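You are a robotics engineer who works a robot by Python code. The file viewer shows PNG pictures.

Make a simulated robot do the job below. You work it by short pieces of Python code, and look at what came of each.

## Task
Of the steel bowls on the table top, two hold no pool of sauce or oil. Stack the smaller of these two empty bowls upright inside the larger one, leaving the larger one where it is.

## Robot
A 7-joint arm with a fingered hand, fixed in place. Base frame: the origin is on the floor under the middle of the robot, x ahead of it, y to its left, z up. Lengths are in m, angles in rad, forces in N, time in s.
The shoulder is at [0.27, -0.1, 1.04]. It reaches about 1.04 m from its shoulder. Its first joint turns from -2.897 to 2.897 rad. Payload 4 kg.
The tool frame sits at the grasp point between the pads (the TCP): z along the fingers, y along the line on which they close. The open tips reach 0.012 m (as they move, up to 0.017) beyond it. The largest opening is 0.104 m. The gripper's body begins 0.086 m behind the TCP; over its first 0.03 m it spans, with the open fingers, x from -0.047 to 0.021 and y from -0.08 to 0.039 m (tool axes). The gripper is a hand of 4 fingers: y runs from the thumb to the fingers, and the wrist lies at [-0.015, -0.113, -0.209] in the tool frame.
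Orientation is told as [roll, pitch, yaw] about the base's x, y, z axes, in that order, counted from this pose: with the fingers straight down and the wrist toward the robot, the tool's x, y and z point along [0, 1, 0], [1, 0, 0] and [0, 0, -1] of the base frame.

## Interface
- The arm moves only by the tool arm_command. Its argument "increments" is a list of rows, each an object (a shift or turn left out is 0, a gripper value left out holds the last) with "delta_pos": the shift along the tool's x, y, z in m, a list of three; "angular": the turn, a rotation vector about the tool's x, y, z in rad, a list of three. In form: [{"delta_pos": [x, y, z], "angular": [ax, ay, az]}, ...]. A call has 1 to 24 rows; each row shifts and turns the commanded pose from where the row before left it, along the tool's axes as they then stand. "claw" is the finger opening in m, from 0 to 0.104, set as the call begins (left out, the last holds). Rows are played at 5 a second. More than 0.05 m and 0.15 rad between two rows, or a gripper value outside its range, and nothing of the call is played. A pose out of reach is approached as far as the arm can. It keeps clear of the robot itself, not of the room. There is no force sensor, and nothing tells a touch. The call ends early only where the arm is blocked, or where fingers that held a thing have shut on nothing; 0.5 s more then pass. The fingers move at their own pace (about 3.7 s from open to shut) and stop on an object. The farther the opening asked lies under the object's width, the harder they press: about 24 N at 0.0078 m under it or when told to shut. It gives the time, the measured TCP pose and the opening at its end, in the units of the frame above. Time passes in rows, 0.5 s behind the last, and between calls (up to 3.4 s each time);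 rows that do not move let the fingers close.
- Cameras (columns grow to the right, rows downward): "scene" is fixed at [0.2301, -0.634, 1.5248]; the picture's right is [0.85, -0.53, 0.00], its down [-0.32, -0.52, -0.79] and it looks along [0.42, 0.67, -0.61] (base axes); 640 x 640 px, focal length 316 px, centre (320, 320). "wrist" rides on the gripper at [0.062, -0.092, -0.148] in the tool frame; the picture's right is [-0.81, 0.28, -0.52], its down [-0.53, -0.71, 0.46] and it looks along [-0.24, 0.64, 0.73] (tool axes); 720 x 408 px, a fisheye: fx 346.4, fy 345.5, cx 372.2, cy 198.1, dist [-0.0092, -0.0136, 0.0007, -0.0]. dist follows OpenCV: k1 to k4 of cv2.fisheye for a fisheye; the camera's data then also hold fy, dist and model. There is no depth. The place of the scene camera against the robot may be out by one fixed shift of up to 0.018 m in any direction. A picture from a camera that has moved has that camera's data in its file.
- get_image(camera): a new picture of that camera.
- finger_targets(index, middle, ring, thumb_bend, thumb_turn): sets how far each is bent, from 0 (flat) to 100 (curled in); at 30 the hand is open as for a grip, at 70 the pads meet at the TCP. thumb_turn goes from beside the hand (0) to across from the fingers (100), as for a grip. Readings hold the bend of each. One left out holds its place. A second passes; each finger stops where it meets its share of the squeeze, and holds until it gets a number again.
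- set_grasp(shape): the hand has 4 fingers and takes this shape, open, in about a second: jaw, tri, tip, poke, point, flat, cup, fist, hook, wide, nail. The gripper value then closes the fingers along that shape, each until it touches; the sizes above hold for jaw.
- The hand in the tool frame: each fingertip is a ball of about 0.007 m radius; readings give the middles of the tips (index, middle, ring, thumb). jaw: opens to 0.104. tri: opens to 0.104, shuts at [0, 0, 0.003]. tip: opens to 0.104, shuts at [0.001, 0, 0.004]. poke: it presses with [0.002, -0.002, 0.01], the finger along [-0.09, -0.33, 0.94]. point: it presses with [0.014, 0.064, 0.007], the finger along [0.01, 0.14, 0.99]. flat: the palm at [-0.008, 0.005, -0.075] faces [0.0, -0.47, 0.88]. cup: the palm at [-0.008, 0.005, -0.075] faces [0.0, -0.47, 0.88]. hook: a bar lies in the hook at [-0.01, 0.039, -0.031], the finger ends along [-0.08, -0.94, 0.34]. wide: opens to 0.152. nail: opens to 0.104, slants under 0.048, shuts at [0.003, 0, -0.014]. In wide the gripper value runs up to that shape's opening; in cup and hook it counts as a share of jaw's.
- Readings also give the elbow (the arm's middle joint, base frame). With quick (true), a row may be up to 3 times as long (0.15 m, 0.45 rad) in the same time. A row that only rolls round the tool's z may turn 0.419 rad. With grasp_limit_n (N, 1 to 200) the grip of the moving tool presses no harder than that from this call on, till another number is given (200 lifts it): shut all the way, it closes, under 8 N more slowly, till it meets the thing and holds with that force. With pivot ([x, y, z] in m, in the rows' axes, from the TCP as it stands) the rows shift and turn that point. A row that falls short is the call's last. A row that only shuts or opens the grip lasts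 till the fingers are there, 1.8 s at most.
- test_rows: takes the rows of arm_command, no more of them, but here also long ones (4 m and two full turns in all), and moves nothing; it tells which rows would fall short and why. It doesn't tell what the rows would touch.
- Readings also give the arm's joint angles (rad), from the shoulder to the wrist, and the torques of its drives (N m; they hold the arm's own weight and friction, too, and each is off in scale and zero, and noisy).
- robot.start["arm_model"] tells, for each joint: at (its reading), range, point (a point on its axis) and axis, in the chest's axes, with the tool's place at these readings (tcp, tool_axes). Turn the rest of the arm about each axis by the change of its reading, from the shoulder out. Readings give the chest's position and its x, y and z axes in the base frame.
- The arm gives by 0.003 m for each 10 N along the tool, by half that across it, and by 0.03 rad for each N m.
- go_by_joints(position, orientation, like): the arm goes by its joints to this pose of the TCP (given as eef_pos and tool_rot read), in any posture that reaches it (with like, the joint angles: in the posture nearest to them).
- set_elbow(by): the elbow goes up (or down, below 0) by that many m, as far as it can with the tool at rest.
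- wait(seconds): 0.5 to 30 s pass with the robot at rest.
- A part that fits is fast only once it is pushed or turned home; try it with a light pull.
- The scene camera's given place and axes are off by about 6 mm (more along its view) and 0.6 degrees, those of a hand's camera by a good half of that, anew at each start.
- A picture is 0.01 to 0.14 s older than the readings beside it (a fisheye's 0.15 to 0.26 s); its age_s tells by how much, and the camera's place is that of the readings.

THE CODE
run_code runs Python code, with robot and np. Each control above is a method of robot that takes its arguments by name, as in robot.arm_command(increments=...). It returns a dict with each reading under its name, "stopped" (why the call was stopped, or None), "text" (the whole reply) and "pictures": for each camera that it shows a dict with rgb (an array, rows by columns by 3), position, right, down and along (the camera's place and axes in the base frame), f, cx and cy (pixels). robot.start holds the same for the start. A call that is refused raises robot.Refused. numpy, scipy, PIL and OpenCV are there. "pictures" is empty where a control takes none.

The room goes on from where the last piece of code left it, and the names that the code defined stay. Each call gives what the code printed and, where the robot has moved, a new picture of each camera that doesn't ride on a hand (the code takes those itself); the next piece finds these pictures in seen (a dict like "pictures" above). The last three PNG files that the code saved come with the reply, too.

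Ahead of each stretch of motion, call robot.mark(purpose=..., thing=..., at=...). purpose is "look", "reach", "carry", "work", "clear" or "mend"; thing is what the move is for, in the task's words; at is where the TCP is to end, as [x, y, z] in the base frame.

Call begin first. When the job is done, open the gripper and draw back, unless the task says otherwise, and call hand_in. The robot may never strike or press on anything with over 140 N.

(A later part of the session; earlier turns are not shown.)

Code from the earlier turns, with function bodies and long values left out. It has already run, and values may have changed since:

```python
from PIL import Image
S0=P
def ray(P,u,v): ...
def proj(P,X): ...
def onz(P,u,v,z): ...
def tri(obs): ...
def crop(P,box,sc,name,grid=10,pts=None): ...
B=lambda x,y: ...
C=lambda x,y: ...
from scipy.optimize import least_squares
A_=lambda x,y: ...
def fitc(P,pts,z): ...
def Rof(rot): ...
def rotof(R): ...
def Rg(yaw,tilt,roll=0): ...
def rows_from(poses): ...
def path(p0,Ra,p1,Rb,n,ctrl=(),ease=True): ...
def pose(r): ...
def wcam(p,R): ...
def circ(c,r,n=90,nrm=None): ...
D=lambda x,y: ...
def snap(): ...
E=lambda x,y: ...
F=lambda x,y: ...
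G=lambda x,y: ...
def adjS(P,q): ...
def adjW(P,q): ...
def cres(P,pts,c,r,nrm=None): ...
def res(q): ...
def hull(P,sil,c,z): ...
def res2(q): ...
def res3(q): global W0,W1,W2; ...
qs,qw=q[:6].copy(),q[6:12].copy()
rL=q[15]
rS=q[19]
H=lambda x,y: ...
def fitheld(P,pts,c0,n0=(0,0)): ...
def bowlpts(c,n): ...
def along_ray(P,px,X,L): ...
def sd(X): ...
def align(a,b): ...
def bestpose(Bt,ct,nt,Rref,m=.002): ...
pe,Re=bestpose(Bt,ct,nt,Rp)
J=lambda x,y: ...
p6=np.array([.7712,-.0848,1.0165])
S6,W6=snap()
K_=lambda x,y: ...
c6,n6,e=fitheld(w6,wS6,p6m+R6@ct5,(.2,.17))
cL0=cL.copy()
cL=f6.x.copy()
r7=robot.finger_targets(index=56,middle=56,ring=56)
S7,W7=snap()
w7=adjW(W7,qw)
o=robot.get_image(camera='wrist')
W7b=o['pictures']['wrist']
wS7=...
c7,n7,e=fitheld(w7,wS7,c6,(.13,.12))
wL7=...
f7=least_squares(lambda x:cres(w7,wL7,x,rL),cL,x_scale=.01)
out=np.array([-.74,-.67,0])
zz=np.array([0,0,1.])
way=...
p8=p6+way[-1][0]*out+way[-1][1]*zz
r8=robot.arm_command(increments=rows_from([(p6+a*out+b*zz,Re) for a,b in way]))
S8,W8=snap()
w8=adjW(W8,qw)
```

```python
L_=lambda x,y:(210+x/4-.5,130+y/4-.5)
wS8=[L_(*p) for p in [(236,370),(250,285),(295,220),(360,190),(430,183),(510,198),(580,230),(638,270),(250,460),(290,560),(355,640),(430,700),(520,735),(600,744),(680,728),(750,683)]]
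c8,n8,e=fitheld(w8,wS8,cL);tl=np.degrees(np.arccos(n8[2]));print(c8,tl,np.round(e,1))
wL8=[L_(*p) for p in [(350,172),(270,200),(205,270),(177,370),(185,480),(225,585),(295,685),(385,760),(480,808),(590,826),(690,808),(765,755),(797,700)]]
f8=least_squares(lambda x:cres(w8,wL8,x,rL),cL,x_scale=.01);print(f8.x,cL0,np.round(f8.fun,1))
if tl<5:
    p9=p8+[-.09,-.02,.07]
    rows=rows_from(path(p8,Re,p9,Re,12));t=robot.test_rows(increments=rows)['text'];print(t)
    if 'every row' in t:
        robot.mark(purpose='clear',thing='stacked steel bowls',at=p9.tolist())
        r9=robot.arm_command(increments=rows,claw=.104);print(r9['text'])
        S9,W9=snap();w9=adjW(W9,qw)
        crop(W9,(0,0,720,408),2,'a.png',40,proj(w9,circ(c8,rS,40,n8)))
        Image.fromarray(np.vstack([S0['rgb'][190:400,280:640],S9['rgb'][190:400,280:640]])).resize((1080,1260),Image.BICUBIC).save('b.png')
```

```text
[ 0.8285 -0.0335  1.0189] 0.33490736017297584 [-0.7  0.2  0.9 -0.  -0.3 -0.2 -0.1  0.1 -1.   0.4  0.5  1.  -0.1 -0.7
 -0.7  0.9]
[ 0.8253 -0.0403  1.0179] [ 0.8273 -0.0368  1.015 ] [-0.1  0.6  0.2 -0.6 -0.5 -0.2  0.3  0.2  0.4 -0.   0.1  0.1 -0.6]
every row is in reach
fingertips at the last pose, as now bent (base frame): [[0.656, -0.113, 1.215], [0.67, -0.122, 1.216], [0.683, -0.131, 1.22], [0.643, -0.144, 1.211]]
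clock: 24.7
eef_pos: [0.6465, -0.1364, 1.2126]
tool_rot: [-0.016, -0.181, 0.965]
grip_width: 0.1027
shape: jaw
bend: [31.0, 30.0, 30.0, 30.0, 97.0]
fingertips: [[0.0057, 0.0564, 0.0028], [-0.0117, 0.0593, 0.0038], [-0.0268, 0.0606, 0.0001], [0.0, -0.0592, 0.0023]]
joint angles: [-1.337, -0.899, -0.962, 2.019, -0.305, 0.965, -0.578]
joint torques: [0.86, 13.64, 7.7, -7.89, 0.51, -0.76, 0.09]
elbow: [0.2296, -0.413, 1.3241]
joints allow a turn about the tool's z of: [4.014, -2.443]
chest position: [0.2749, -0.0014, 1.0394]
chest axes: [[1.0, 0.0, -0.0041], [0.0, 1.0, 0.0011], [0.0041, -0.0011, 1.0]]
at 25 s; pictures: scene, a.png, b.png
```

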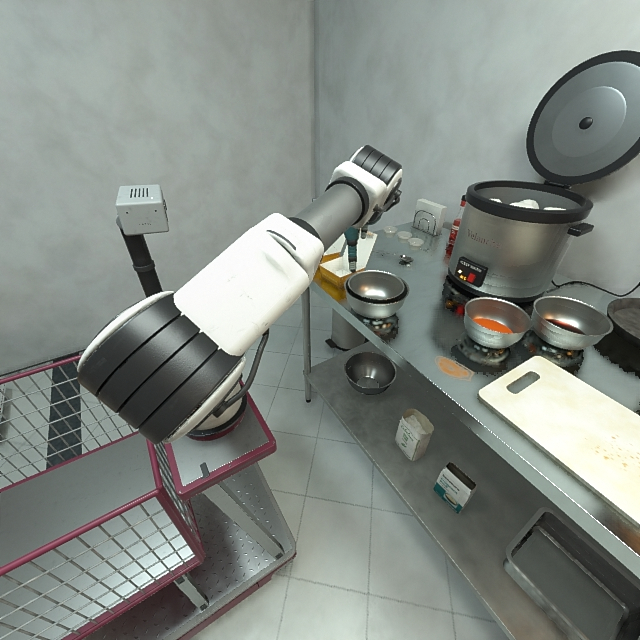

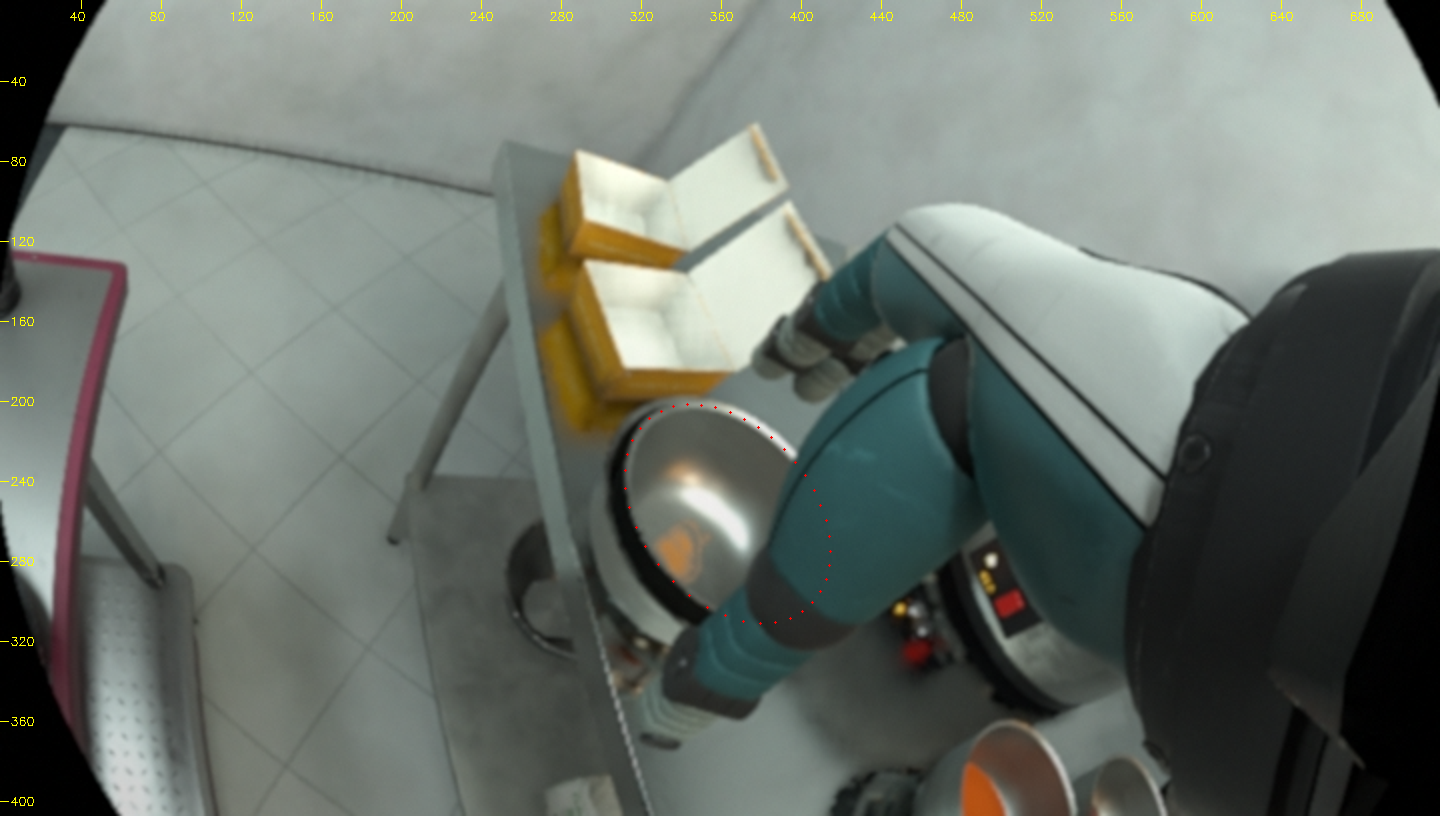

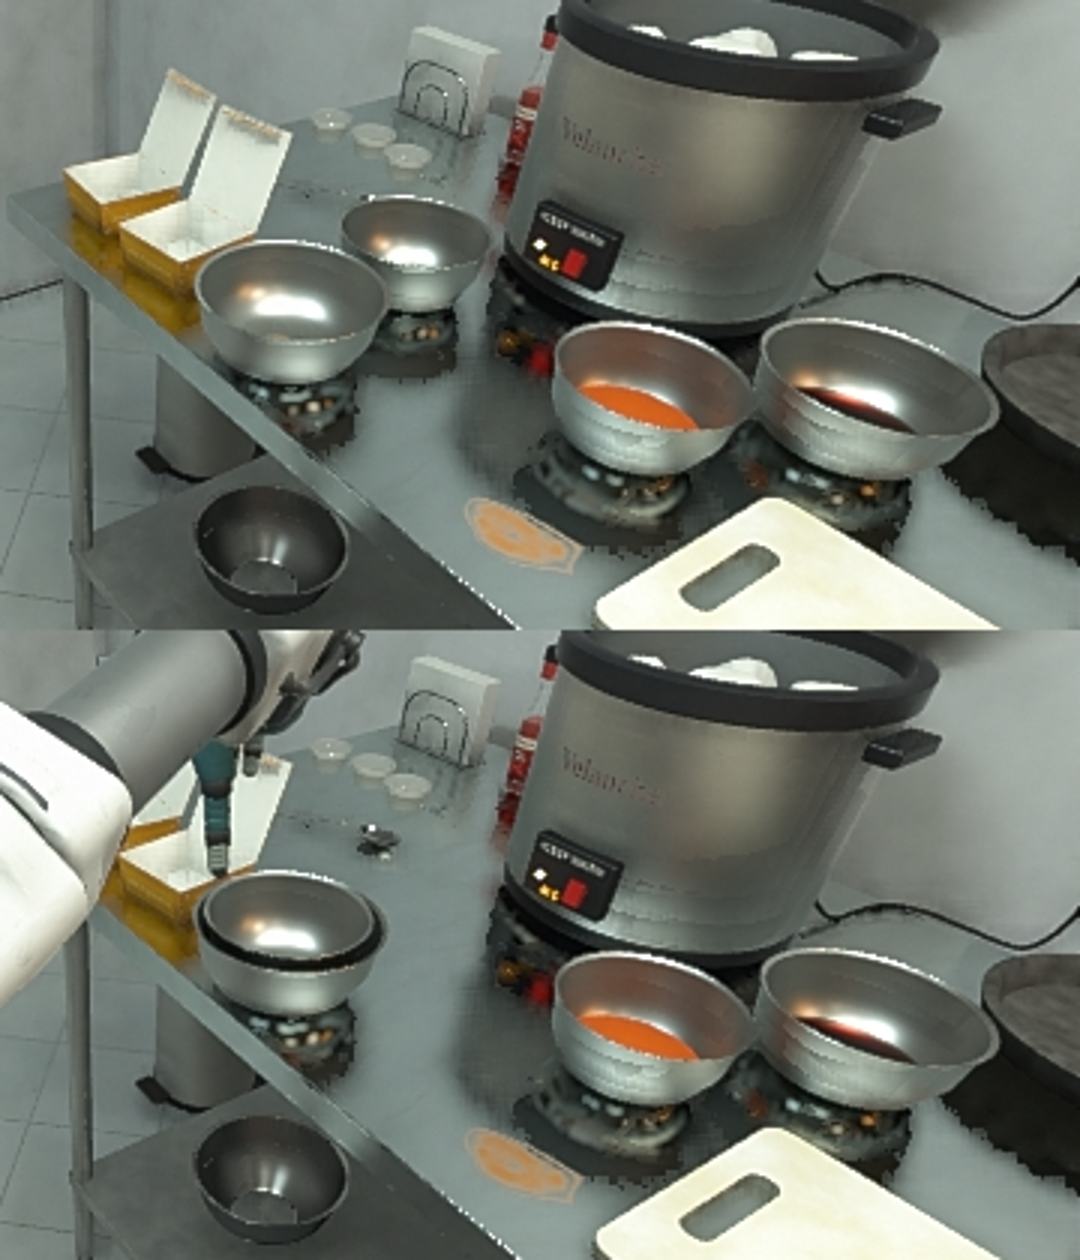

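Request:
hand_in()

```text
Handed in.
```

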